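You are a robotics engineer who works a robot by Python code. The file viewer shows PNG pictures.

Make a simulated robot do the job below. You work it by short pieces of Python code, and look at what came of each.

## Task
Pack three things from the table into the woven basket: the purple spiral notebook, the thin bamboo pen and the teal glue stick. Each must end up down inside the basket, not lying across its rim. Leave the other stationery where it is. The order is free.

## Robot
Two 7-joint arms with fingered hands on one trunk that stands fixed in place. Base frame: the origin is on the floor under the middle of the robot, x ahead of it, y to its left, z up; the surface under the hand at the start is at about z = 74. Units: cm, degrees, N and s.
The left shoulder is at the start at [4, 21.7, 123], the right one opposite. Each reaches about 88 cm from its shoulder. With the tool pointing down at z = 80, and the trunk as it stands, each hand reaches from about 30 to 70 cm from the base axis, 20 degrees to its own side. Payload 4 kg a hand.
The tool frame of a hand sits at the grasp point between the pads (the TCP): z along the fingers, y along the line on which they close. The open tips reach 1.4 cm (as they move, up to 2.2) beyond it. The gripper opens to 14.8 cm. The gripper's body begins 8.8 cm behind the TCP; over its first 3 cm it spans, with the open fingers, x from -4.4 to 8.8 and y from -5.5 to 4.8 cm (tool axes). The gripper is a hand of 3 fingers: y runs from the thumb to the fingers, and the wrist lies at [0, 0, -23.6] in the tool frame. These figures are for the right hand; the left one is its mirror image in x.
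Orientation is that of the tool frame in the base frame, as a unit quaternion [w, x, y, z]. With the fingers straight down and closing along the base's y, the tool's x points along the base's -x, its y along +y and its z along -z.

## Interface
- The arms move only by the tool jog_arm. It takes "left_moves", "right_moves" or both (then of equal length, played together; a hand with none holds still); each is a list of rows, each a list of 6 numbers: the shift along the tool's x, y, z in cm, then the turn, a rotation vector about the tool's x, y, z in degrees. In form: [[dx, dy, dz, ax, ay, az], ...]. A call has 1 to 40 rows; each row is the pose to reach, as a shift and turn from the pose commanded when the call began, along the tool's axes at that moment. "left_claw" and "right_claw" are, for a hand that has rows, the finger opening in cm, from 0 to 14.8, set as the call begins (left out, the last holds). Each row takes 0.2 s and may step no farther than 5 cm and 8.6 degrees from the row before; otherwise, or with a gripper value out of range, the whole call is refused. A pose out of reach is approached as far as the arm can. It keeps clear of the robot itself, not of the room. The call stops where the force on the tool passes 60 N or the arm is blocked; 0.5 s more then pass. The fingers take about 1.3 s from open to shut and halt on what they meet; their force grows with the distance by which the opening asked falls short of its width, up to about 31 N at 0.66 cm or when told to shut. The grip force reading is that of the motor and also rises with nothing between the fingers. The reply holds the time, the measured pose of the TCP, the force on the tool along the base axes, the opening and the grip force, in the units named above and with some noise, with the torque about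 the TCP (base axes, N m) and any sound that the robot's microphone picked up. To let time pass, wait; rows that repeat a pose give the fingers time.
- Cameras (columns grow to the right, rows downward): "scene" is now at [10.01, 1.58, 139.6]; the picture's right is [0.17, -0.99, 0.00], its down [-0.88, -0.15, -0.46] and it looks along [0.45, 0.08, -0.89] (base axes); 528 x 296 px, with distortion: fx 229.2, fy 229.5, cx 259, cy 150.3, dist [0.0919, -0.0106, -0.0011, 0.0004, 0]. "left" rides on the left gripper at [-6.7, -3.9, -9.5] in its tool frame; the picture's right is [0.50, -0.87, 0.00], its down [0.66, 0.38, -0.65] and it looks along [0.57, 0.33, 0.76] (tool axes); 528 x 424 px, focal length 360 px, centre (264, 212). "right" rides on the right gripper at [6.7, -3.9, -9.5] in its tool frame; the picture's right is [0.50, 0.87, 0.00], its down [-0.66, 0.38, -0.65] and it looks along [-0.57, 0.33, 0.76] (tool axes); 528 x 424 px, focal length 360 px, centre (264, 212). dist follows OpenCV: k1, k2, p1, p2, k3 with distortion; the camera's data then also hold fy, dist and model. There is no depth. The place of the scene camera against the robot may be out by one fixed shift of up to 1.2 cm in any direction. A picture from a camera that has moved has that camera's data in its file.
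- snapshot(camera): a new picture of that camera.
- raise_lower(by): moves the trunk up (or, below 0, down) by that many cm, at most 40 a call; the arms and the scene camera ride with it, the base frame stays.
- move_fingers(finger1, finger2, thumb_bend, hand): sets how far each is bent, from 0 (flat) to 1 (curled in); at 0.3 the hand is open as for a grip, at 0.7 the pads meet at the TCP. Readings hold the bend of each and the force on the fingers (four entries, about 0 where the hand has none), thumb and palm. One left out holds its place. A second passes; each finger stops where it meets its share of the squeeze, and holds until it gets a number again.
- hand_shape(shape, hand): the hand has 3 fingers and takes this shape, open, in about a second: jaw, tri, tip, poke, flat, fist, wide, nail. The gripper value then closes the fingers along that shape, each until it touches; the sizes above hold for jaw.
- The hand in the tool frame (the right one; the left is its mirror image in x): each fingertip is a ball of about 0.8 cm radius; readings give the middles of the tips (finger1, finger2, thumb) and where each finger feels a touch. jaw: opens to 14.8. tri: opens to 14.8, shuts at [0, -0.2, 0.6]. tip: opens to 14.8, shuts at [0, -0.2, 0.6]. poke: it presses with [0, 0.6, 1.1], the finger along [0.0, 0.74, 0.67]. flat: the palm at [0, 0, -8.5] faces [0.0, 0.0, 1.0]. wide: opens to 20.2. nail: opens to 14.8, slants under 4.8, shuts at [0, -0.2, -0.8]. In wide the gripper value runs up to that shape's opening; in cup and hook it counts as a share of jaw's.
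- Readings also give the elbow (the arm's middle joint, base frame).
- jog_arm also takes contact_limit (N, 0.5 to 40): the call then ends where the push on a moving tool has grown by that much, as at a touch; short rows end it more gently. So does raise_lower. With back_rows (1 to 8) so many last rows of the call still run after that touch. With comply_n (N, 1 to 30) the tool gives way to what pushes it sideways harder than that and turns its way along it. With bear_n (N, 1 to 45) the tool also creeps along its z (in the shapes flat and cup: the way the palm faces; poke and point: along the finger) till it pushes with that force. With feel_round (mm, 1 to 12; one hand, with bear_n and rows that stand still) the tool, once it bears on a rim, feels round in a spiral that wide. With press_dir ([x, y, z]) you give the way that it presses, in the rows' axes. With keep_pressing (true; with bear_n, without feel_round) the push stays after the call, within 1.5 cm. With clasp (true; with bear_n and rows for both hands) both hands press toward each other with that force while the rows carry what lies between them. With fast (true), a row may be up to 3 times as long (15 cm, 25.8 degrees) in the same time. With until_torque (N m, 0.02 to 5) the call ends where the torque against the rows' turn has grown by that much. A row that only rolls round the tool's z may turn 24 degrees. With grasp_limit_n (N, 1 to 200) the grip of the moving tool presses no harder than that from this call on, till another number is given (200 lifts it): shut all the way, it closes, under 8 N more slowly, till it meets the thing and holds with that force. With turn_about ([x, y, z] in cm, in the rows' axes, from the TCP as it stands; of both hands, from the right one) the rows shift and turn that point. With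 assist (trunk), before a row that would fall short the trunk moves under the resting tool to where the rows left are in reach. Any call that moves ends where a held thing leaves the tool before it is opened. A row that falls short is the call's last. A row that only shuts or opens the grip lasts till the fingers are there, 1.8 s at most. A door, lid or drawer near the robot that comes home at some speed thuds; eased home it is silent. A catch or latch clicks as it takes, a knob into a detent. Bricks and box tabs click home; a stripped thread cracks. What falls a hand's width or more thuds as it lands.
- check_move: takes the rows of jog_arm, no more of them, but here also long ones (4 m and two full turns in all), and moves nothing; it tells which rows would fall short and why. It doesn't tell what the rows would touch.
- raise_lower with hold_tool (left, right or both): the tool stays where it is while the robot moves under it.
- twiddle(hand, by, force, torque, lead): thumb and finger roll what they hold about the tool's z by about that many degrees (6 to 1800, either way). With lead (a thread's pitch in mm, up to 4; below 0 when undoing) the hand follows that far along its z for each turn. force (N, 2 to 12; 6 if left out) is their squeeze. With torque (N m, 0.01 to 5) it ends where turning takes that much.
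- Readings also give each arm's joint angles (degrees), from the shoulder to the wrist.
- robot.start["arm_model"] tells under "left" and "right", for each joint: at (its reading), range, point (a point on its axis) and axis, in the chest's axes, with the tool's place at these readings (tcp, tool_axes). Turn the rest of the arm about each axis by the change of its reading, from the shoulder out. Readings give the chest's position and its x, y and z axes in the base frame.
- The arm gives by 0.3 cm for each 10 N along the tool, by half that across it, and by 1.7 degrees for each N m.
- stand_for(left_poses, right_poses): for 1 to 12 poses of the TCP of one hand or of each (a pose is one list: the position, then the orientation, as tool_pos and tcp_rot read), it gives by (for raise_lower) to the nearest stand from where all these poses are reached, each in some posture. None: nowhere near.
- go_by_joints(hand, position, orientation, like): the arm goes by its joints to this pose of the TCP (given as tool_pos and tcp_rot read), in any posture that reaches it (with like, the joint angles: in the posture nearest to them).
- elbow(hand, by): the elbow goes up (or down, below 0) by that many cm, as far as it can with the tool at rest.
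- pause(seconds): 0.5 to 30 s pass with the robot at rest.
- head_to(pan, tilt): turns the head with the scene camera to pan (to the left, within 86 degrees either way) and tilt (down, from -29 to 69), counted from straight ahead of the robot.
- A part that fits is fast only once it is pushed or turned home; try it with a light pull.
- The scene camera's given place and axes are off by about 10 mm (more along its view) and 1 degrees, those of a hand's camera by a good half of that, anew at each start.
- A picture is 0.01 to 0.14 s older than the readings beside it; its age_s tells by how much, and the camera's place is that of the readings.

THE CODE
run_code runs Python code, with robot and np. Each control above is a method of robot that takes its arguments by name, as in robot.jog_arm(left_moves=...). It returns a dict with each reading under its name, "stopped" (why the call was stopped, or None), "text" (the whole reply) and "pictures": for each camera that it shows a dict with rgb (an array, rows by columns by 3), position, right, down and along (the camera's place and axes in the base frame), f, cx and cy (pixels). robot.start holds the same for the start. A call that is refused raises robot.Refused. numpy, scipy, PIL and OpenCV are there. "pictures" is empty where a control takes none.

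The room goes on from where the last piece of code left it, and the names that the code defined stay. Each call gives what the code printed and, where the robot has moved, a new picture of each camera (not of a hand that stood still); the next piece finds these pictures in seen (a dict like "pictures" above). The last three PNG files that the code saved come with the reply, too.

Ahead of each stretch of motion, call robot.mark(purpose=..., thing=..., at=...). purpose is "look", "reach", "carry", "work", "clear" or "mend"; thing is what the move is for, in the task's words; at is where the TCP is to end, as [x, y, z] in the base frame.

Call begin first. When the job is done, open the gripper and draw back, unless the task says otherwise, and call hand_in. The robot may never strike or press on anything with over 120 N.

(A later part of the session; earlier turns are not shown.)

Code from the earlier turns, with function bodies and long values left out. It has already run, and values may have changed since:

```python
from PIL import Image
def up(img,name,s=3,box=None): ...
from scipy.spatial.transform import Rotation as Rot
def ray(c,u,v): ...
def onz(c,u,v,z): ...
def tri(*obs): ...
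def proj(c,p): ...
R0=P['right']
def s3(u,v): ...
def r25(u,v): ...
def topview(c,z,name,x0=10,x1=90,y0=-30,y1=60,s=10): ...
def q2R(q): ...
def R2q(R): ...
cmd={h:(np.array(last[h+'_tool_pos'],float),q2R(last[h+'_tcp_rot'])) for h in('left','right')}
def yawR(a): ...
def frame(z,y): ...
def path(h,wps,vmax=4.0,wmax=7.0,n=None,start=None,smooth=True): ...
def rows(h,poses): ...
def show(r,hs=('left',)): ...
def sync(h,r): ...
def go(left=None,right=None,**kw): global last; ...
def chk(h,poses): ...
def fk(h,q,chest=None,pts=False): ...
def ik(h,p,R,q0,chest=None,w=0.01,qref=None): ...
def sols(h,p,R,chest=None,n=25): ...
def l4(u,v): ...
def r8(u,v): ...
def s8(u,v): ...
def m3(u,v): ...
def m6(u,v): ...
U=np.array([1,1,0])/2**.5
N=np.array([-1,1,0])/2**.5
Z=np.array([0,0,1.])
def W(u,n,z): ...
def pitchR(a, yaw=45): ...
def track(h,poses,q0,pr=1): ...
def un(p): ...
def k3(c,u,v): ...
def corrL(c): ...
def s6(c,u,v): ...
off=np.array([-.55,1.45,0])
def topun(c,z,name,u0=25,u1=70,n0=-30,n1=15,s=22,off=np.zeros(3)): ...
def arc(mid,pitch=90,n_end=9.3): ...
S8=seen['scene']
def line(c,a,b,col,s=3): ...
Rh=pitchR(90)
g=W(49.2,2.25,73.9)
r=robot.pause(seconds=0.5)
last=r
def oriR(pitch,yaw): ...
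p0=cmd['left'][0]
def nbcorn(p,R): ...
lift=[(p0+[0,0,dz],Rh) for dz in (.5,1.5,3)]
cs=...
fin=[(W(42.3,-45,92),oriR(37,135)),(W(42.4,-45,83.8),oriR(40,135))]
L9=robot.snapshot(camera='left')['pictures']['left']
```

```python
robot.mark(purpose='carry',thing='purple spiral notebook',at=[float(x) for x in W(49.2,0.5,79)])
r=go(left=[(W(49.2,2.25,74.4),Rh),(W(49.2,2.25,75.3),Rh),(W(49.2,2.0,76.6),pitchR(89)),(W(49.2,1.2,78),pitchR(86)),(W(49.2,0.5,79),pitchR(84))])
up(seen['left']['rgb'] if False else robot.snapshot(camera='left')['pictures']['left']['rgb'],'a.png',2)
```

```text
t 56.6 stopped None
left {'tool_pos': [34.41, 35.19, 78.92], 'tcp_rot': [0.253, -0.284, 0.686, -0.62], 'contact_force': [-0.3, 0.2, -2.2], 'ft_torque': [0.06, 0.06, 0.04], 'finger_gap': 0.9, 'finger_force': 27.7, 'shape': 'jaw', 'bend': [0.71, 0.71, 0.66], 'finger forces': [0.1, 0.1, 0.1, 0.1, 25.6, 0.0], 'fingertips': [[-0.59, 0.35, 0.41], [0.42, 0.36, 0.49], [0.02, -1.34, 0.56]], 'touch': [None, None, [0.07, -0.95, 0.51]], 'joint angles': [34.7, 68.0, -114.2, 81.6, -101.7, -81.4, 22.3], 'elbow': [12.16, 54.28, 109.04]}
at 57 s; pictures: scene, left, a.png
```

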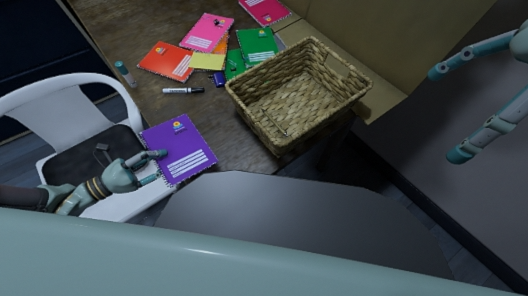

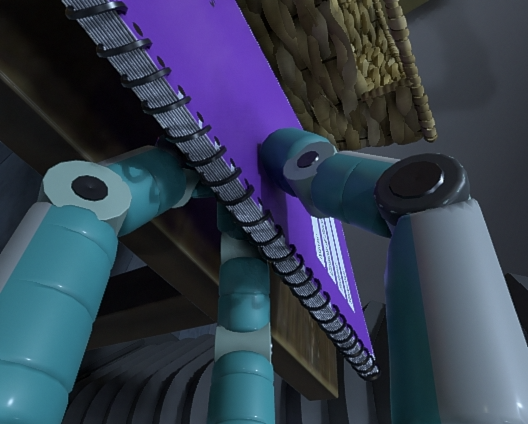

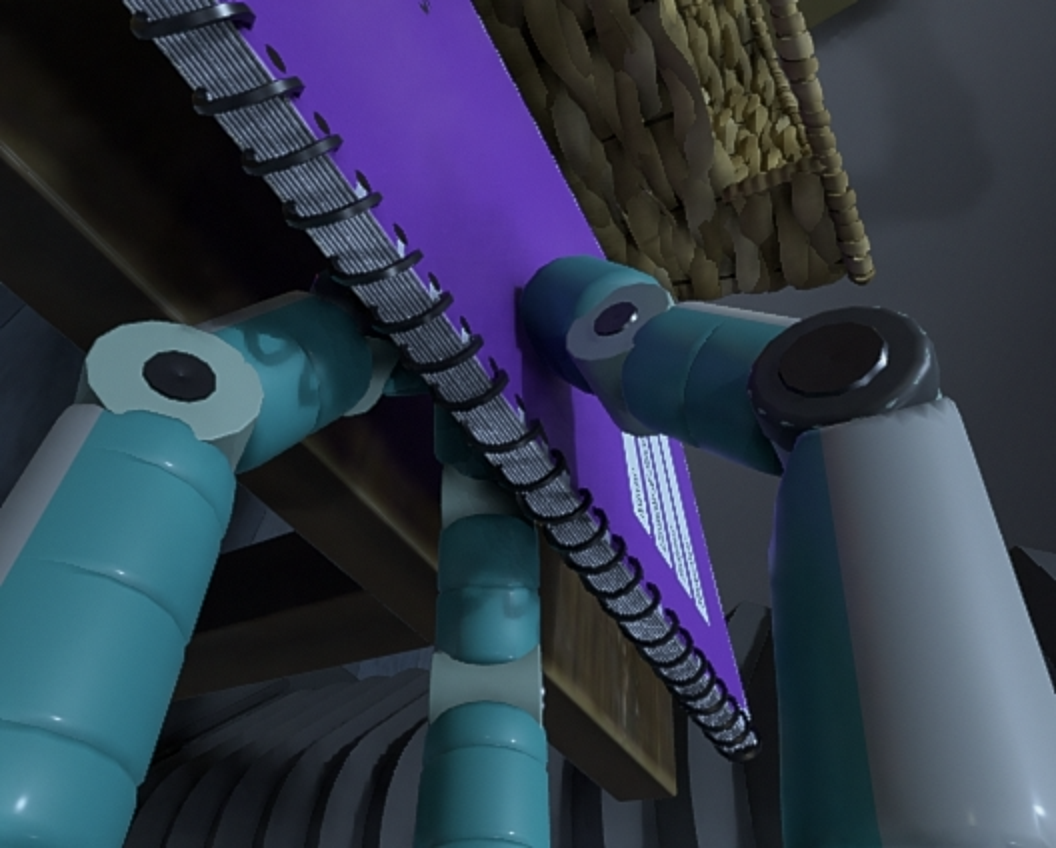

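```python
def clear(pl):
    out=[]
    for p,R in pl:
        pts=np.array([p+R.apply([x,-.3,z]) for x in np.linspace(-10.3,10.3,7) for z in np.linspace(-3.2,11.6,6)])
        u,n=pts@U,pts@N
        inb=(u>26.5)&(u<56.5)&(n<-22.5)&(n>-61.5)
        out.append((round(pts[:,2].min()-74,1),round(pts[inb,2].min()-88,1) if inb.any() else None))
    return out
cs={'D':[(W(50,-3,86),oriR(56,45)),(W(50,-9,96),oriR(28,48)),(W(47,-20,102.5),oriR(20,72)),(W(42.5,-36,103),oriR(25,112)),(W(41.5,-45,100.5),oriR(35,135))],
'E':[(W(50,-5,86),oriR(52,45)),(W(51,-12,96.5),oriR(25,48)),(W(47,-23,103),oriR(18,75)),(W(42.5,-37,103),oriR(25,113)),(W(41.5,-45,100.5),oriR(35,135))]}
for k,m in cs.items():
    pl=path('left',m,vmax=3.6,wmax=6.0);print(k,len(pl));chk('left',pl+fin);print([(float(a),None if b is None else float(b)) for a,b in clear(pl)])
    track('left',pl+fin,last['left_joint angles'],2)
```

```text
D 27
left hand would fall short: row 7, 8, 9, 10 (row 7: joint 3, 5 at its end (1 is at the shoulder); short by 1.0 cm and 3.0 degrees; another posture of the arm reaches the last pose; with assist the robot looks for a place from which the rows are in reach)
left fingertips at the last pose, as now bent (base frame): [[61.2, -1.5, 83.4], [61.9, -2.2, 83.3], [62.6, -0.9, 84.4]]
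[(4.1, None), (4.2, None), (4.4, None), (4.8, None), (5.3, None), (6.0, None), (7.0, None), (8.4, None), (9.8, None), (11.2, None), (12.6, None), (14.4, None), (16.0, 2.2), (17.2, 3.3), (17.7, 3.7), (17.9, 3.9), (18.0, 4.0), (18.2, 4.2), (18.3, 4.3), (18.4, 4.4), (18.5, 4.5), (18.6, 4.6), (18.5, 4.5), (18.2, 4.2), (17.7, 3.7), (17.3, 3.3), (17.2, 3.2)]
0 [34.6 35.1 79.4] [  37.   70. -115.   84. -103.  -77.   20.] 0.0 0.0 [ 12.  55. 110.] [18. 52. 83.]
2 [35.6 34.5 81.7] [  47.   78. -117.   98. -111.  -53.   13.] 0.0 0.0 [ 11.  57. 115.] [20. 50. 89.]
4 [37.  33.6 84.8] [  58.   85. -115.  112. -123.  -23.   10.] 0.0 0.0 [  8.  58. 119.] [22. 48. 97.]
6 [38.5 32.4 88.5] [  75.   88. -116.  123. -112.    9.   -9.] 0.1 0.3 [  7.  58. 121.] [ 26.  45. 104.]
8 [40.2 30.7 92.9] [  85.   85. -109.  129. -121.   40.   -4.] 0.0 0.0 [ 10.  58. 121.] [ 30.  40. 112.]
10 [42.2 28.3 96.8] [  94.   75. -106.  131. -123.   64.    2.] 0.0 0.0 [ 16.  56. 123.] [ 34.  35. 118.]
12 [ 44.8  23.8 100.6] [  99.   63. -103.  130. -127.   77.   21.] 0.0 0.0 [ 23.  53. 125.] [ 37.  28. 122.]
14 [ 47.5  18.8 102.5] [ 101.   49. -101.  125. -128.   87.   36.] 0.0 0.0 [ 30.  47. 127.] [ 40.  21. 125.]
16 [ 49.9  14.4 102.8] [ 101.   39. -100.  121. -134.   93.   51.] 0.0 0.0 [ 34.  42. 128.] [ 41.  15. 125.]
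18 [ 52.2  10.1 102.9] [ 100.   28. -100.  113. -137.   99.   62.] 0.0 0.0 [ 37.  36. 128.] [ 43.   9. 125.]
20 [ 54.5   6.1 103. ] [ 100.   18. -100.  103. -139.  104.   71.] 0.0 0.0 [ 39.  30. 128.] [ 45.   3. 124.]
22 [ 57.    2.5 102.7] [ 100.    8. -102.   91. -141.  109.   77.] 0.0 0.0 [ 40.  24. 128.] [ 47.  -3. 124.]
24 [ 59.7  -0.8 101.4] [  98.   -3. -105.   74. -144.  112.   81.] 0.0 0.0 [ 40.  17. 127.] [ 50.  -9. 121.]
26 [ 61.2  -2.5 100.5] [  96.  -10. -107.   62. -144.  113.   81.] 0.0 0.0 [ 39.  12. 126.] [ 52. -12. 120.]
28 [61.8 -1.8 83.8] [  75.  -16. -114.   45. -154.   99.   89.] 0.0 0.0 [ 37.   9. 113.] [ 51. -13. 102.]
E 27
every row is in reach
left fingertips at the last pose, as now bent (base frame): [[61.2, -1.5, 83.4], [61.9, -2.2, 83.3], [62.6, -0.9, 84.4]]
[(3.9, None), (3.8, None), (3.7, None), (3.9, None), (4.3, None), (4.9, None), (5.8, None), (7.3, None), (9.1, None), (10.9, None), (12.3, None), (14.0, None), (15.7, 1.8), (17.1, 3.2), (17.9, 4.0), (18.1, 4.1), (18.1, 4.1), (18.2, 4.2), (18.2, 4.2), (18.3, 4.3), (18.5, 4.5), (18.6, 4.6), (18.6, 4.6), (18.2, 4.2), (17.7, 3.7), (17.3, 3.3), (17.2, 3.2)]
0 [34.7 35.  79.3] [  37.   69. -115.   84. -103.  -77.   20.] 0.0 0.0 [ 12.  55. 110.] [18. 51. 83.]
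2 [35.9 34.  81.1] [  47.   76. -117.   98. -110.  -52.   12.] 0.0 0.0 [ 11.  56. 114.] [20. 50. 89.]
4 [37.7 32.7 83.9] [  58.   83. -115.  111. -118.  -22.    5.] 0.0 0.0 [ 10.  57. 118.] [23. 47. 96.]
6 [39.7 31.3 87.4] [  70.   84. -112.  121. -122.   10.    1.] 0.0 0.0 [ 10.  58. 120.] [ 27.  44. 103.]
8 [42.2 29.6 92.3] [  83.   80. -107.  127. -122.   42.   -2.] 0.0 0.0 [ 13.  57. 121.] [ 32.  39. 111.]
10 [44.7 27.4 96.8] [  94.   70. -105.  125. -120.   66.   -1.] 0.0 0.0 [ 19.  55. 123.] [ 37.  34. 118.]
12 [ 46.9  23.3 100.4] [  99.   60. -102.  125. -124.   78.   17.] 0.0 0.0 [ 25.  51. 125.] [ 39.  28. 122.]
14 [ 48.9  18.2 102.9] [ 102.   47. -101.  121. -125.   87.   32.] 0.0 0.0 [ 31.  46. 128.] [ 42.  21. 125.]
16 [ 51.   13.9 103. ] [ 101.   37. -100.  116. -130.   93.   47.] 0.0 0.0 [ 35.  41. 128.] [ 43.  15. 125.]
18 [ 53.    9.7 103. ] [ 101.   27. -100.  110. -135.   98.   60.] 0.0 0.0 [ 37.  35. 129.] [ 44.   9. 125.]
20 [ 55.1   5.8 103. ] [ 100.   18. -101.  101. -138.  103.   70.] 0.0 0.0 [ 39.  30. 129.] [ 46.   3. 125.]
22 [ 57.3   2.3 102.8] [ 100.    8. -102.   90. -140.  108.   77.] 0.0 0.0 [ 40.  23. 128.] [ 48.  -3. 124.]
24 [ 59.8  -0.9 101.4] [  98.   -3. -106.   74. -143.  111.   81.] 0.0 0.0 [ 40.  17. 127.] [ 50.  -9. 121.]
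26 [ 61.2  -2.5 100.5] [  96.  -10. -108.   62. -144.  112.   81.] 0.0 0.0 [ 39.  12. 126.] [ 52. -12. 120.]
28 [61.8 -1.8 83.8] [  76.  -16. -115.   45. -153.   99.   89.] 0.0 0.0 [ 37.   9. 113.] [ 51. -13. 102.]
at 57 s; pictures: scene
```

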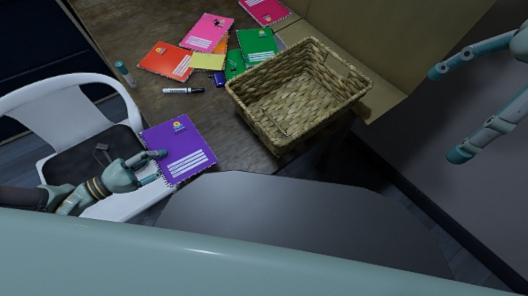

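```python
m=[(W(50,-5,86),oriR(52,45)),(W(51,-11.5,97.5),oriR(25,48)),(W(47,-22,103.3),oriR(18,75)),(W(42.5,-37,103),oriR(25,113)),(W(41.5,-45,100.5),oriR(35,135))]
pl=path('left',m,vmax=3.6,wmax=6.0);c=chk('left',pl+fin);print([(float(a),None if b is None else float(b)) for a,b in clear(pl)][10:16])
if 'every row' in c['text']:
    robot.mark(purpose='carry',thing='purple spiral notebook',at=[float(x) for x in pl[-1][0]])
    r=go(left=pl)
    R10=robot.snapshot(camera='right')['pictures']['right'];up(R10['rgb'],'a.png',2.5)
```

```text
every row is in reach
left fingertips at the last pose, as now bent (base frame): [[61.2, -1.5, 83.4], [61.9, -2.2, 83.3], [62.6, -0.9, 84.4]]
[(13.3, None), (14.9, None), (16.3, 2.5), (17.6, 3.6), (18.3, 4.3), (18.4, 4.4)]
t 63.0 stopped None
left {'tool_pos': [60.97, -2.42, 100.52], 'tcp_rot': [-0.277, 0.881, -0.365, 0.117], 'contact_force': [0.2, -0.1, -2.1], 'ft_torque': [-0.03, 0.04, 0.03], 'finger_gap': 0.9, 'finger_force': 27.8, 'shape': 'jaw', 'bend': [0.71, 0.71, 0.66], 'finger forces': [0.0, 0.0, 0.0, 0.0, 24.8, 0.0], 'fingertips': [[-0.59, 0.35, 0.41], [0.42, 0.36, 0.49], [0.02, -1.34, 0.56]], 'touch': [None, None, [0.05, -0.89, 0.51]], 'joint angles': [97.5, -9.2, -108.8, 65.1, -142.3, 111.9, 83.2], 'elbow': [39.55, 12.83, 126.4]}
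at 63 s; pictures: scene, left, a.png
```

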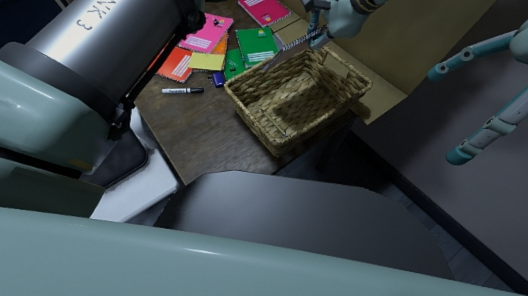

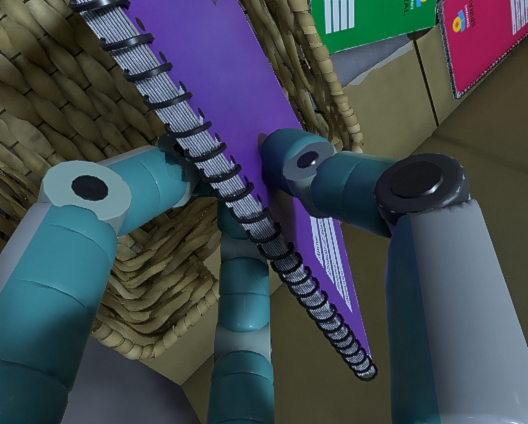

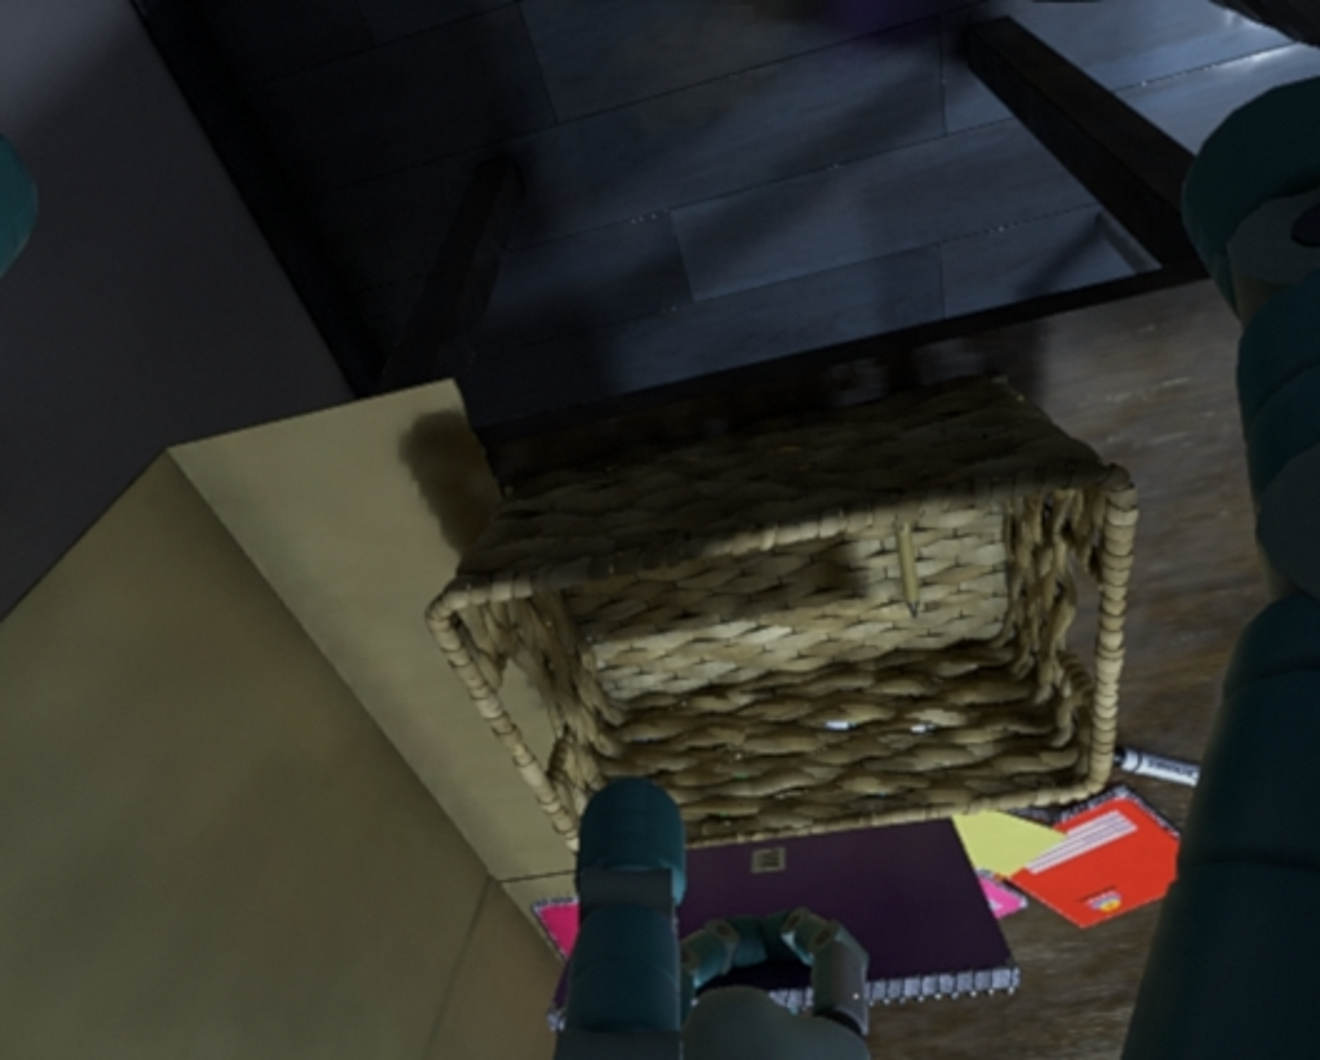

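```python
im=np.array(Image.fromarray(R10['rgb']).resize((528*3,424*3),Image.BICUBIC))
p,R=np.array(last['left_tool_pos']),q2R(last['left_tcp_rot'])
c4=[p+R.apply([x,-.1,z]) for x,z in[(-10.25,-3.0),(10.25,-3.0),(10.25,11.45),(-10.25,11.45)]]
for i in range(4): line(R10,c4[i],c4[i-1],(255,255,0))
print([un(c) for c in c4])
f4=[W(u,n,74.8) for u,n in[(49.5,-34.75),(49.5,-55.25),(35,-55.25),(35,-34.75)]]
for i in range(4): line(R10,f4[i],f4[i-1],(0,255,255))
Image.fromarray(im[450:,450:]).save('a.png')
topun(R10,74.8,'b.png',25,60,-65,-20);topun(R0,74.8,'c.png',25,60,-65,-20)
```

```text
[array([ 39.78, -34.56, 102.99]), array([ 39.75, -55.06, 103.08]), array([ 48.04, -55.12,  91.24]), array([ 48.06, -34.62,  91.16])]
at 63 s; pictures: a.png, b.png, c.png
```

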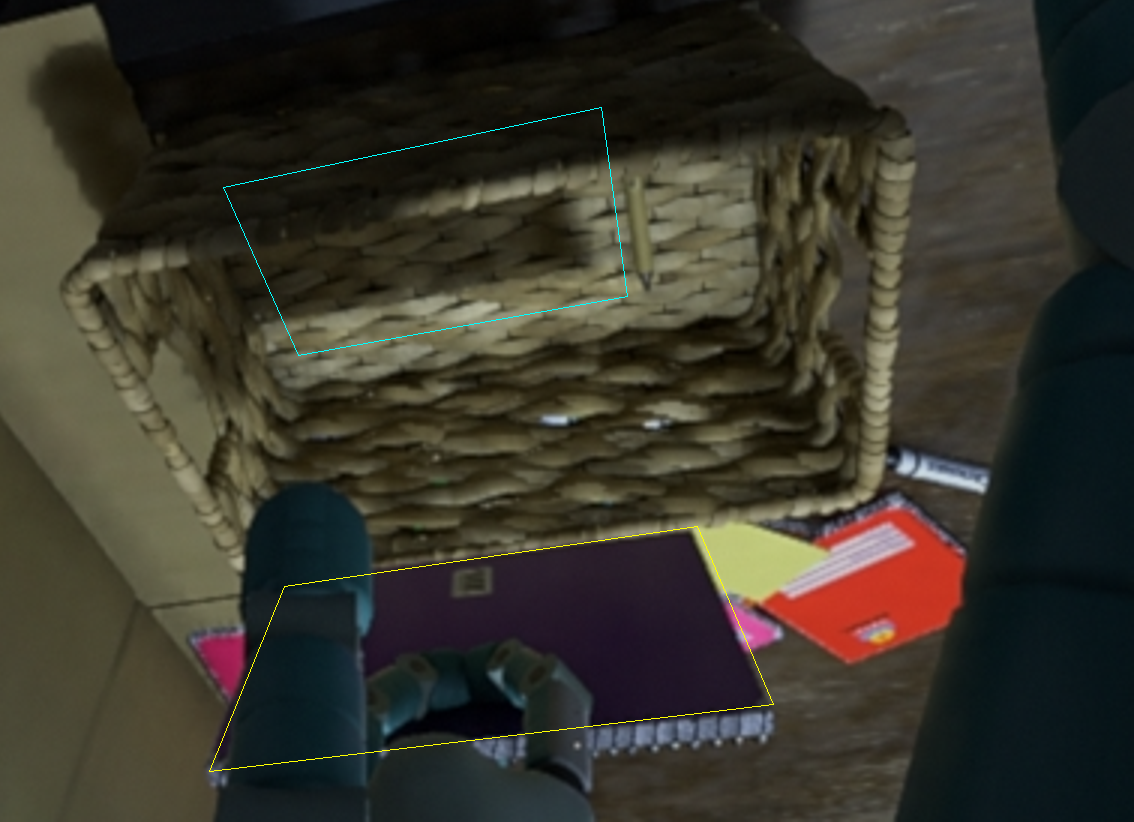

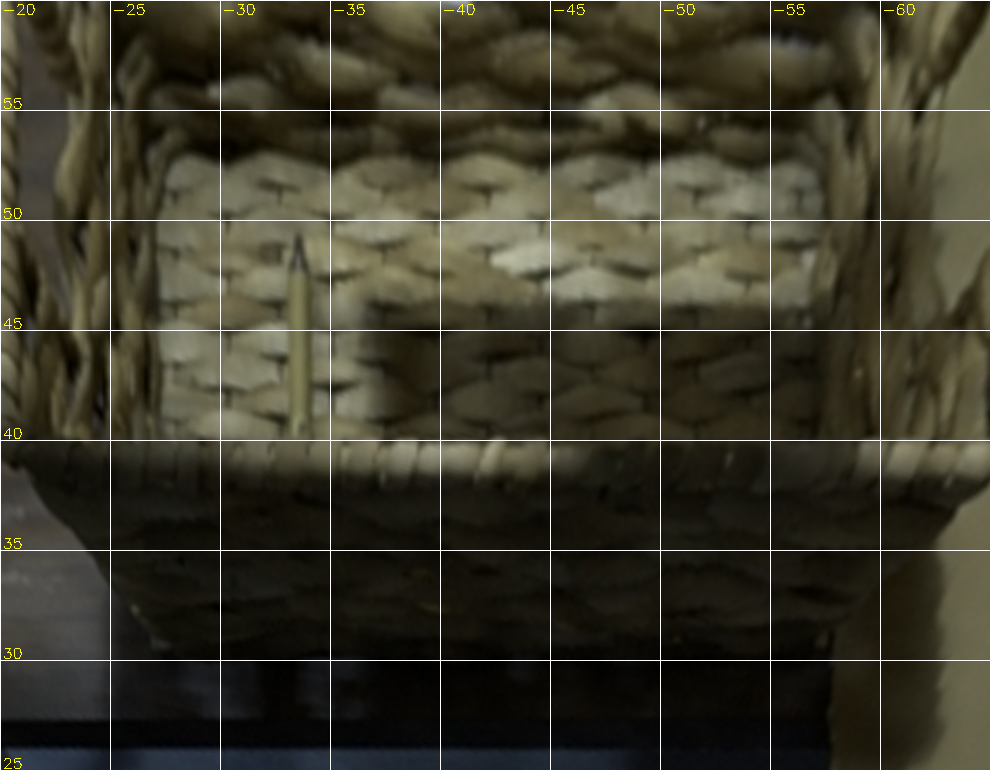

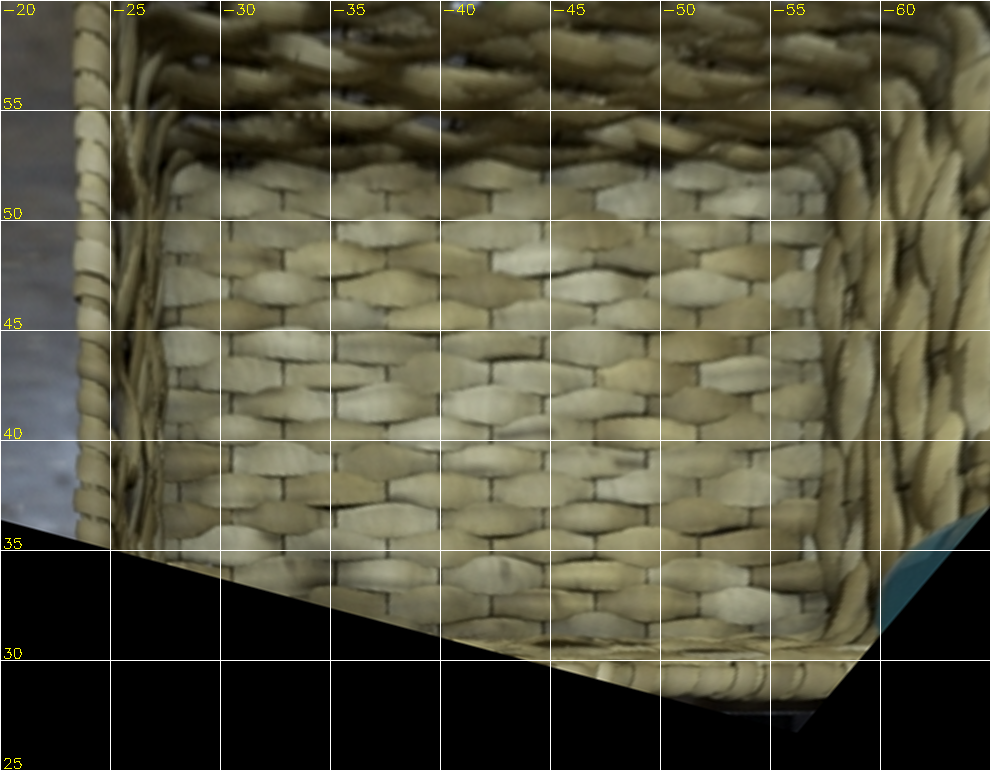

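```python
Rn=oriR(42,135)
pl=path('left',[(W(42.2,-45.3,93),oriR(37,135)),(W(43,-45.4,86),Rn)],vmax=3)
p2=[(W(43,-45.4,z),Rn) for z in np.arange(85.6,82.3,-0.4)]
c=chk('left',pl+p2)
if 'every row' in c['text']:
    robot.mark(purpose='carry',thing='purple spiral notebook',at=[float(x) for x in W(43,-45.4,83.3)])
    r=go(left=pl)
    if not r['stopped']: r=go(left=p2,contact_limit=2)
    R11=robot.snapshot(camera='right')['pictures']['right'];up(R11['rgb'],'a.png',3,(150,130,500,424))
```

```text
every row is in reach
left fingertips at the last pose, as now bent (base frame): [[61.9, -1.3, 82.0], [62.6, -2.0, 81.9], [63.3, -0.8, 83.0]]
t 64.7 stopped None
left {'tool_pos': [62.29, -1.58, 86.19], 'tcp_rot': [-0.331, 0.863, -0.356, 0.137], 'contact_force': [0.0, 0.5, -1.7], 'ft_torque': [-0.03, 0.01, -0.01], 'finger_gap': 0.9, 'finger_force': 28.1, 'shape': 'jaw', 'bend': [0.71, 0.71, 0.66], 'finger forces': [0.1, 0.0, 0.0, 0.0, 24.8, 0.0], 'fingertips': [[-0.59, 0.35, 0.41], [0.42, 0.36, 0.49], [0.02, -1.34, 0.56]], 'touch': [None, None, [0.0, -0.9, 0.54]], 'joint angles': [81.4, -15.9, -120.2, 50.7, -148.2, 99.9, 92.4], 'elbow': [37.74, 9.13, 115.81]}
t 67.1 stopped stopped in row 9 (left hand): the force on the tool changed by as much as was asked; the commanded pose now lies on the row's line, as far along as the tool got
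left {'tool_pos': [62.34, -1.71, 83.36], 'tcp_rot': [-0.331, 0.863, -0.357, 0.138], 'contact_force': [1.2, -0.8, -1.5], 'ft_torque': [-0.02, -0.05, -0.02], 'finger_gap': 0.9, 'finger_force': 28.2, 'shape': 'jaw', 'bend': [0.71, 0.71, 0.66], 'finger forces': [0.0, 0.0, 0.1, 0.0, 26.3, 0.1], 'fingertips': [[-0.59, 0.35, 0.41], [0.42, 0.36, 0.49], [0.06, -1.14, 0.38]], 'touch': [None, None, [0.02, -0.82, 0.55]], 'joint angles': [77.1, -17.5, -120.9, 45.0, -149.2, 96.8, 92.4], 'elbow': [36.89, 7.97, 113.18]}
at 67 s; pictures: scene, left, a.png
```

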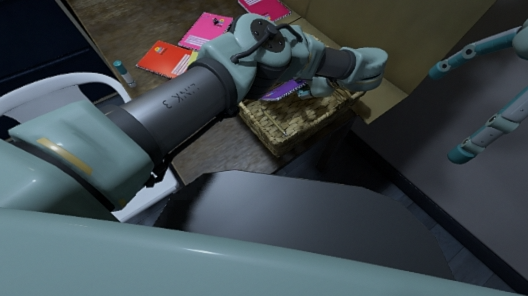

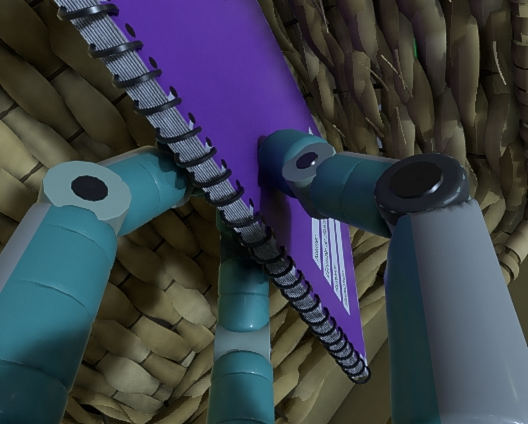

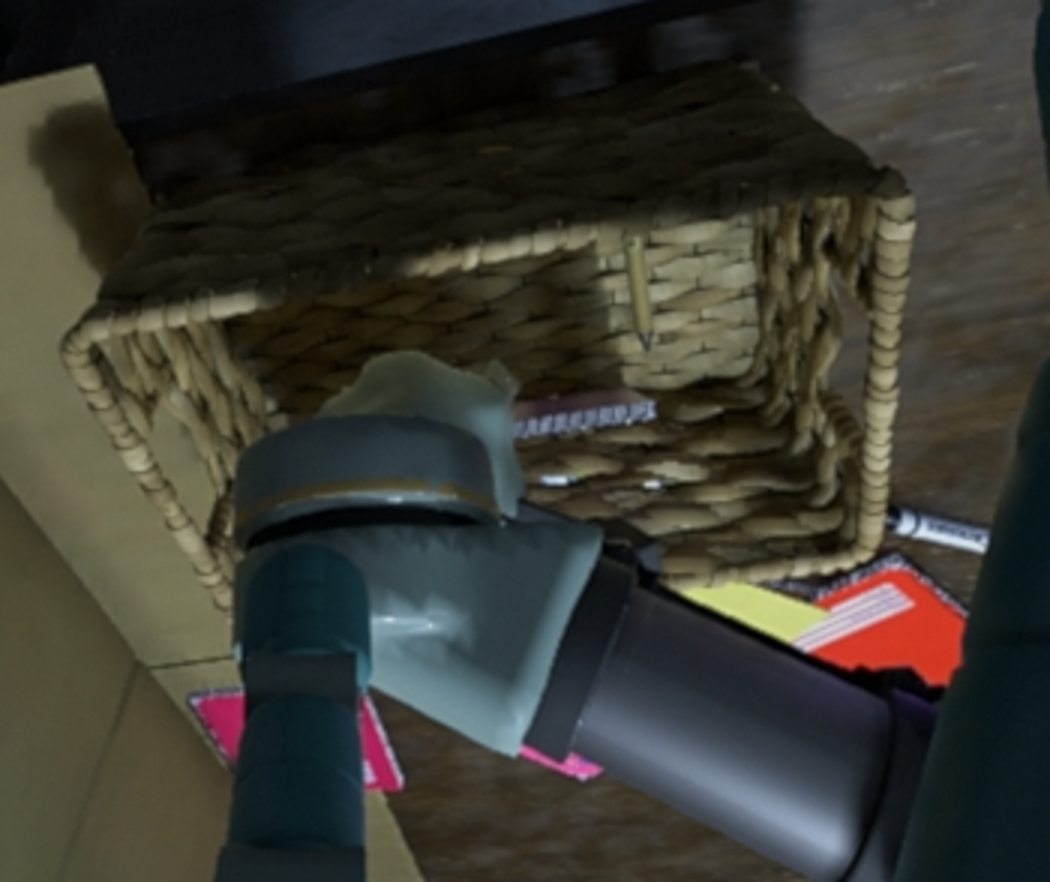

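```python
p0,Rc=cmd['left']
pl=[(p0,Rc)]*3+path('left',[(W(41,-45.3,82.9),oriR(33,135)),(W(38.7,-45.3,83.0),oriR(22,135))],vmax=0.9,wmax=3.5)
c=chk('left',pl)
if 'every row' in c['text']:
    robot.mark(purpose='clear',thing='purple spiral notebook',at=[float(x) for x in pl[-1][0]])
    r=go(left=pl,left_claw=6.5)
    R12=robot.snapshot(camera='right')['pictures']['right'];up(R12['rgb'],'a.png',3,(150,130,500,424))
```

```text
every row is in reach
left fingertips at the last pose, as now bent (base frame): [[58.8, -4.4, 82.4], [59.5, -5.1, 82.3], [60.3, -3.8, 83.0]]
t 70.9 stopped None
left {'tool_pos': [59.38, -4.63, 82.96], 'tcp_rot': [-0.177, 0.907, -0.376, 0.071], 'contact_force': [0.7, 0.1, -0.2], 'ft_torque': [-0.02, 0.0, 0.01], 'finger_gap': 6.52, 'finger_force': 0.1, 'shape': 'jaw', 'bend': [0.52, 0.52, 0.52], 'finger forces': [0.0, 0.0, 0.0, 0.0, 0.1, 0.0], 'fingertips': [[-3.49, 1.99, 0.61], [3.51, 2.0, 0.57], [-0.02, -3.94, 0.54]], 'joint angles': [78.2, -12.0, -108.6, 49.2, -137.8, 93.4, 85.7], 'elbow': [37.94, 11.38, 114.45]}
at 71 s; pictures: scene, left, a.png
```

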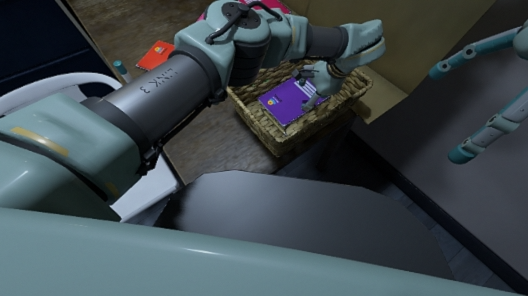

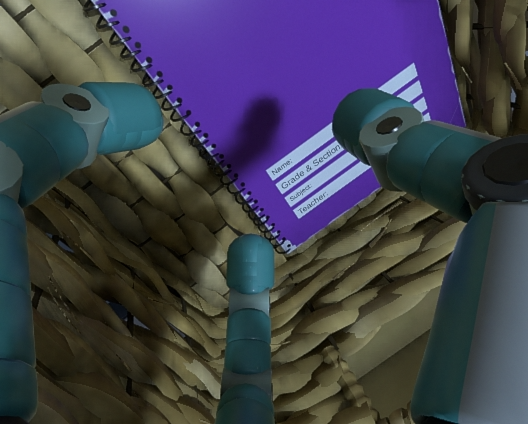

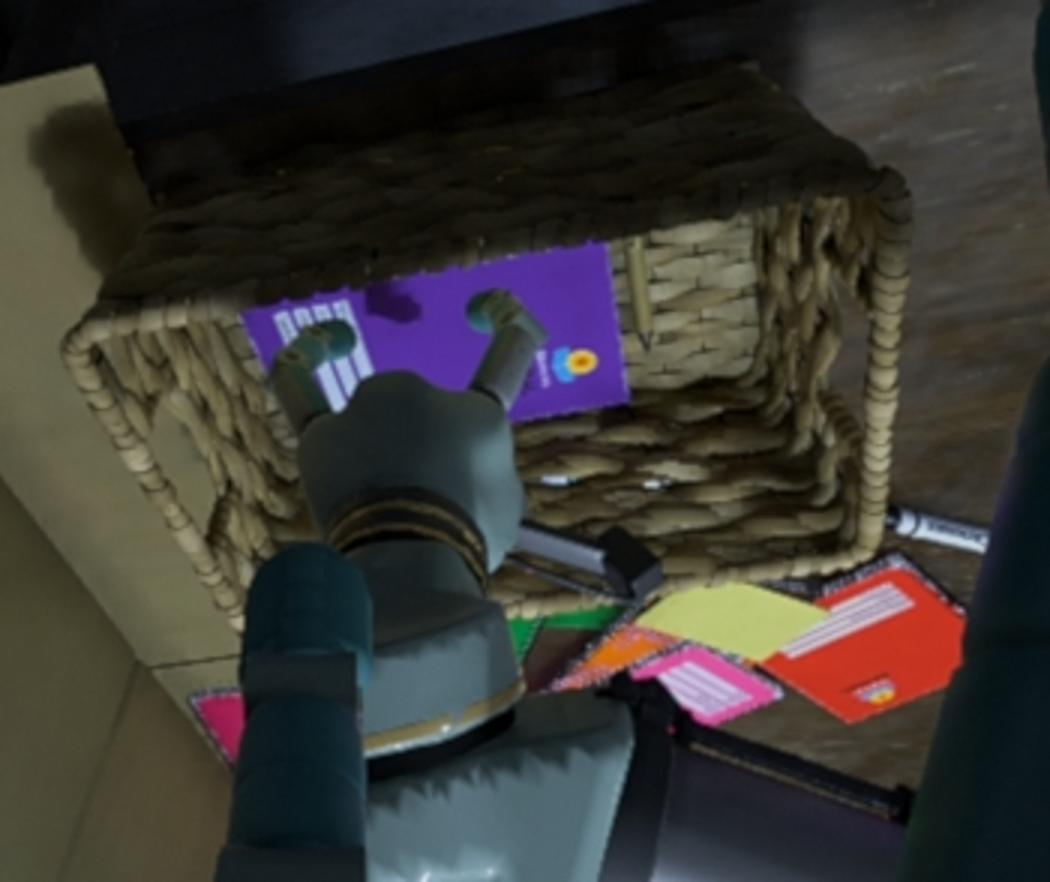

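```python
S13=robot.snapshot(camera='scene')['pictures']['scene']
a=Image.fromarray(S13['rgb']).crop((105,50,155,100)).resize((600,600),Image.BICUBIC);b=Image.fromarray(S8['rgb']).crop((105,50,155,100)).resize((600,600),Image.BICUBIC)
c_=Image.new('RGB',(1200,600));c_.paste(a,(0,0));c_.paste(b,(600,0));c_.save('a.png')
up(R0['rgb'],'b.png',12,(455,245,505,305))
print('S base',un(onz(*s8(272,280),74)+off),'R base',un(onz(*r25(1194,672),74)))
for z in (83,84,85,86): print(z,un(onz(*s8(155,112),z)+off))
print('red corner S',un(onz(*s3(412,198),74.7)+off),'R',un(onz(*r25(1121,744),74.7)),'marker',un(onz(*s3(489,272),74.9)+off),un(onz(*r25(1105,606),74.9)))
print('edge',un(onz(*s8(165,245),74)+off),un(onz(*s8(440,660),74)+off))
```

```text
S base [84.77 -2.25 74.  ] R base [86.19 -2.77 74.  ]
83 [85.27 -2.26 83.  ]
84 [83.92 -2.3  84.  ]
85 [82.57 -2.34 85.  ]
86 [81.22 -2.38 86.  ]
red corner S [91.99 -6.93 74.7 ] R [92.99 -7.75 74.7 ] marker [75.71 -9.53 74.9 ] [76.16 -9.88 74.9 ]
edge [89.27  0.82 74.  ] [61.81  0.12 74.  ]
at 71 s; pictures: a.png, b.png
```

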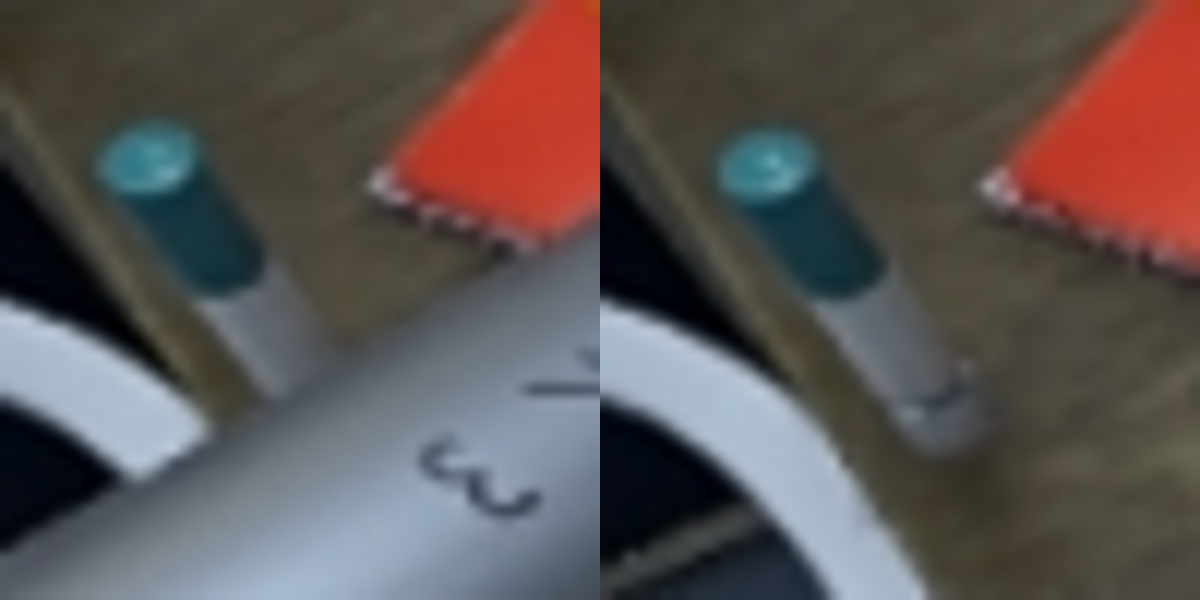

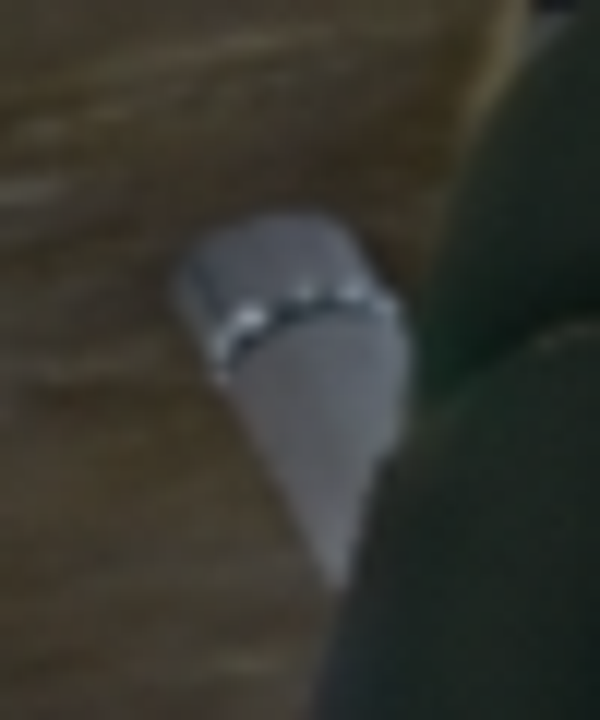

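```python
def sideR(pitch,head):
    h=np.cos(np.radians(head))*U-np.sin(np.radians(head))*N
    y=np.cos(np.radians(head))*N+np.sin(np.radians(head))*U
    return frame(h*np.sin(np.radians(pitch))-Z*np.cos(np.radians(pitch)),y)
Rg=sideR(78,18);print(Rg.as_matrix().round(2))
G=W(85.8,-2.8,79.6); gp=G-Rg.apply([0,-.72,.6]); pre=gp-Rg.apply([0,0,8])+[0,0,.8]
print(un(gp),un(pre))
for mids in ([(W(39.3,-45,88),oriR(20,135)),(W(43,-41,95),oriR(18,120)),(W(56,-24,98),Rot.from_euler('z',28,degrees=True)*sideR(30,28)),(W(70,-6,91),sideR(60,15))],):
    pl=path('left',mids+[(pre,Rg)],vmax=4,wmax=6.8);print(len(pl));chk('left',pl+[(gp,Rg)])
    track('left',pl+[(gp,Rg)],last['left_joint angles'],2)
```

```text
[[-0.19 -0.45  0.87]
 [-0.09  0.89  0.44]
 [-0.98  0.   -0.21]]
[85.46 -1.93 79.72] [78.02  0.48 82.19]
27
left hand would fall short: row 20, 21, 22, 23, 24, 25, 26, 27, 28 (row 20: joint 3, 5 at its end (1 is at the shoulder); short by 1.0 cm and 2.0 degrees; another posture of the arm reaches the last pose; with assist the robot looks for a place from which the rows are in reach)
left fingertips at the last pose, as now bent (base frame): [[62.3, 61.4, 82.8], [61.0, 60.7, 75.9], [64.2, 55.7, 79.4]]
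0 [59.5 -4.6 84.4] [  79.  -11. -108.   50. -137.   94.   85.] 0.0 0.0 [ 39.  11. 115.] [ 53. -11. 106.]
2 [59.6 -2.7 90.9] [  87.   -4. -106.   63. -134.   97.   81.] 0.0 0.0 [ 40.  16. 120.] [ 54.  -8. 113.]
4 [59.3  2.4 95.3] [  93.    7. -105.   77. -131.   96.   71.] 0.0 0.0 [ 41.  23. 124.] [ 53.  -2. 118.]
6 [59.   6.  96.2] [  96.   11. -109.   82. -129.   96.   59.] 0.0 0.0 [ 40.  25. 126.] [ 53.   1. 118.]
8 [58.6  9.2 97. ] [  99.   13. -112.   86. -128.   95.   47.] 0.0 0.0 [ 40.  27. 127.] [ 52.   3. 119.]
10 [58.1 12.3 97.5] [ 102.   16. -116.   90. -128.   94.   36.] 0.0 0.0 [ 39.  29. 129.] [ 51.   6. 119.]
12 [57.6 15.6 97.8] [ 105.   19. -120.   95. -128.   92.   26.] 0.0 0.0 [ 39.  31. 130.] [ 50.   8. 119.]
14 [57.  19.5 98. ] [ 108.   23. -125.  100. -130.   89.   16.] 0.0 0.0 [ 38.  33. 132.] [ 49.  11. 119.]
16 [56.3 24.4 97.9] [ 111.   28. -131.  107. -137.   87.   12.] 0.0 0.0 [ 36.  37. 133.] [ 47.  16. 118.]
18 [55.2 31.5 96.3] [ 111.   36. -140.  117. -157.   87.   18.] 0.0 0.0 [ 34.  41. 132.] [ 42.  22. 114.]
19 [54.6 35.6 95. ] [ 112.   39. -146.  117. -163.   83.   20.] 0.6 2.4 [ 32.  43. 131.] [ 42.  25. 112.]
20 [54.1 39.6 93.5] [ 111.   45. -146.  114. -163.   78.   14.] 2.0 8.1 [ 30.  46. 130.] [ 43.  29. 111.]
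21 [53.8 43.3 91.9] [ 110.   50. -146.  109. -163.   71.    9.] 3.2 13.2 [ 28.  48. 129.] [ 43.  34. 110.]
22 [53.8 46.6 90.2] [ 109.   55. -146.  104. -163.   62.    6.] 4.3 17.8 [ 26.  50. 128.] [ 43.  39. 109.]
23 [53.9 49.7 88. ] [ 106.   58. -146.   97. -163.   53.    6.] 5.2 22.2 [ 25.  51. 126.] [ 44.  43. 108.]
24 [54.3 52.5 85.4] [  20.   -7.   56.   95. -163.   47. -152.] 0.5 2.2 [18. 20. 89.] [34. 42. 91.]
26 [54.8 55.5 82.2] [  18.   -1.   54.   83. -144.   35. -160.] 0.0 0.0 [17. 23. 88.] [34. 45. 87.]
27 [61.8 59.1 79.7] [  25.   12.   43.   56. -120.   18. -171.] 0.1 0.1 [21. 31. 92.] [41. 49. 85.]
at 71 s; pictures: scene
```

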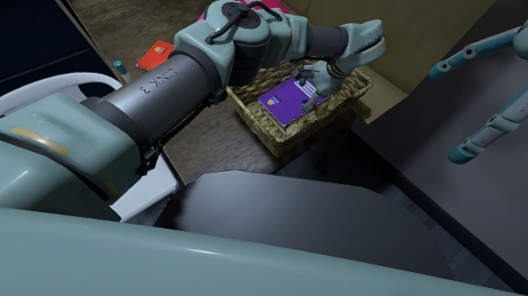

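```python
def yp(yaw,pitch,headabs):
    # tool down at yaw, then leaned by pitch so the fingers point toward base heading headabs
    ax=np.array([np.sin(np.radians(headabs)),-np.cos(np.radians(headabs)),0])
    return Rot.from_rotvec(ax*np.radians(pitch))*yawR(yaw)
print((yp(0,78,0).inv()*sideR(78,45)).magnitude())
res={}
for head in (45,60):
    Rg=sideR(78,head); gp=G-Rg.apply([0,-.72,.6]); pre=gp-Rg.apply([0,0,8])+[0,0,.8]
    hb=45-head
    mids=[(W(39.3,-45,88),oriR(20,135)),(W(43,-41,95),yp(115,15,40)),(W(58,-22,98),yp(55,22,10)),(W(74,-2,92),yp(hb+10,50,hb))]
    pl=path('left',mids+[(pre,Rg)],vmax=4,wmax=7.2);print(head,len(pl));chk('left',pl+[(gp,Rg)]);res[head]=pl
    track('left',pl+[(gp,Rg)],last['left_joint angles'],3)
```

```text
2.4825341532472736e-16
45 26
every row is in reach
left fingertips at the last pose, as now bent (base frame): [[63.6, 61.4, 82.7], [62.1, 61.4, 75.9], [62.7, 55.4, 79.4]]
0 [59.5 -4.6 84.5] [  79.  -11. -108.   50. -137.   94.   85.] 0.0 0.0 [ 39.  11. 115.] [ 53. -11. 106.]
3 [59.5 -1.1 93.3] [  90.   -1. -105.   66. -130.   98.   72.] 0.0 0.0 [ 41.  18. 122.] [ 54.  -6. 116.]
6 [59.   6.  96.2] [  96.   12. -107.   82. -128.   95.   55.] 0.0 0.0 [ 40.  26. 125.] [ 53.   2. 119.]
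9 [58.  14.4 97.5] [ 100.   26. -111.   97. -129.   88.   38.] 0.0 0.0 [ 38.  35. 128.] [ 51.  11. 120.]
12 [56.8 23.7 98. ] [ 104.   42. -116.  106. -129.   78.   16.] 0.0 0.0 [ 33.  43. 128.] [ 48.  22. 120.]
15 [55.4 34.1 97.1] [ 106.   58. -123.  113. -142.   68.    0.] 0.0 0.0 [ 25.  51. 127.] [ 43.  32. 117.]
18 [54.1 45.3 94.3] [ 103.   75. -128.  110. -153.   44.  -14.] 0.0 0.0 [ 16.  56. 124.] [ 38.  44. 111.]
21 [53.8 53.6 90.2] [  25.   80.  -52.   95. -163.   17.  -23.] 0.2 0.6 [  9.  57. 116.] [ 34.  54. 103.]
24 [54.1 58.9 83.2] [   2.   56.  -17.   66. -163.  -17.  -39.] 0.0 0.0 [  8.  51. 102.] [31. 59. 89.]
26 [62.1 59.4 79.7] [  32.   43.  -38.   25. -163.  -41.  -30.] 0.1 0.1 [ 21.  45. 100.] [39. 59. 85.]
60 28
left hand would fall short: row 26, 27, 28, 29 (row 26: joint 7 at its end (1 is at the shoulder); short by 1.5 cm and 3.0 degrees; the last pose is in reach with the trunk moved by -20.0 cm; with assist the robot looks for a place from which the rows are in reach)
left fingertips at the last pose, as now bent (base frame): [[64.3, 61.1, 82.8], [62.9, 61.5, 75.9], [61.9, 55.5, 79.4]]
0 [59.5 -4.6 84.5] [  79.  -11. -108.   50. -137.   94.   85.] 0.0 0.0 [ 39.  11. 115.] [ 53. -11. 106.]
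3 [59.5 -1.1 93.2] [  90.   -1. -105.   66. -130.   98.   72.] 0.0 0.0 [ 41.  18. 122.] [ 54.  -6. 116.]
6 [59.   5.9 96.2] [  95.   12. -107.   81. -128.   95.   55.] 0.0 0.0 [ 40.  26. 125.] [ 53.   2. 119.]
9 [58.  14.5 97.4] [ 100.   26. -111.   97. -129.   88.   39.] 0.0 0.0 [ 38.  35. 128.] [ 51.  11. 120.]
12 [56.8 23.4 98. ] [ 104.   41. -115.  105. -129.   79.   17.] 0.0 0.0 [ 33.  43. 128.] [ 48.  22. 120.]
15 [55.7 31.9 97.5] [ 106.   56. -121.  112. -137.   67.   -0.] 0.0 0.0 [ 26.  50. 127.] [ 44.  31. 118.]
18 [54.5 40.4 95.7] [ 105.   72. -126.  112. -142.   46.  -19.] 0.0 0.0 [ 18.  55. 125.] [ 40.  41. 114.]
21 [53.8 48.7 92.9] [ 110.   78. -142.   98. -117.   12.  -52.] 0.0 0.1 [ 14.  57. 124.] [ 37.  52. 109.]
22 [53.7 51.4 91.8] [ 107.   77. -146.   90. -163.   -5.   -4.] 0.3 0.8 [ 14.  57. 123.] [ 36.  56. 106.]
24 [54.  56.4 87.9] [  68.   76. -114.   72. -121.  -30.  -41.] 0.0 0.1 [ 14.  56. 117.] [33. 62. 98.]
27 [54.7 61.6 82.2] [  40.   51. -102.   14. -104.  -76.  -17.] 0.3 0.4 [ 20.  48. 103.] [32. 67. 87.]
28 [62.3 59.5 79.7] [  45.   44. -106.   11. -107.  -65.  -20.] 2.7 3.8 [ 24.  45. 102.] [38. 62. 87.]
at 71 s; pictures: scene
```

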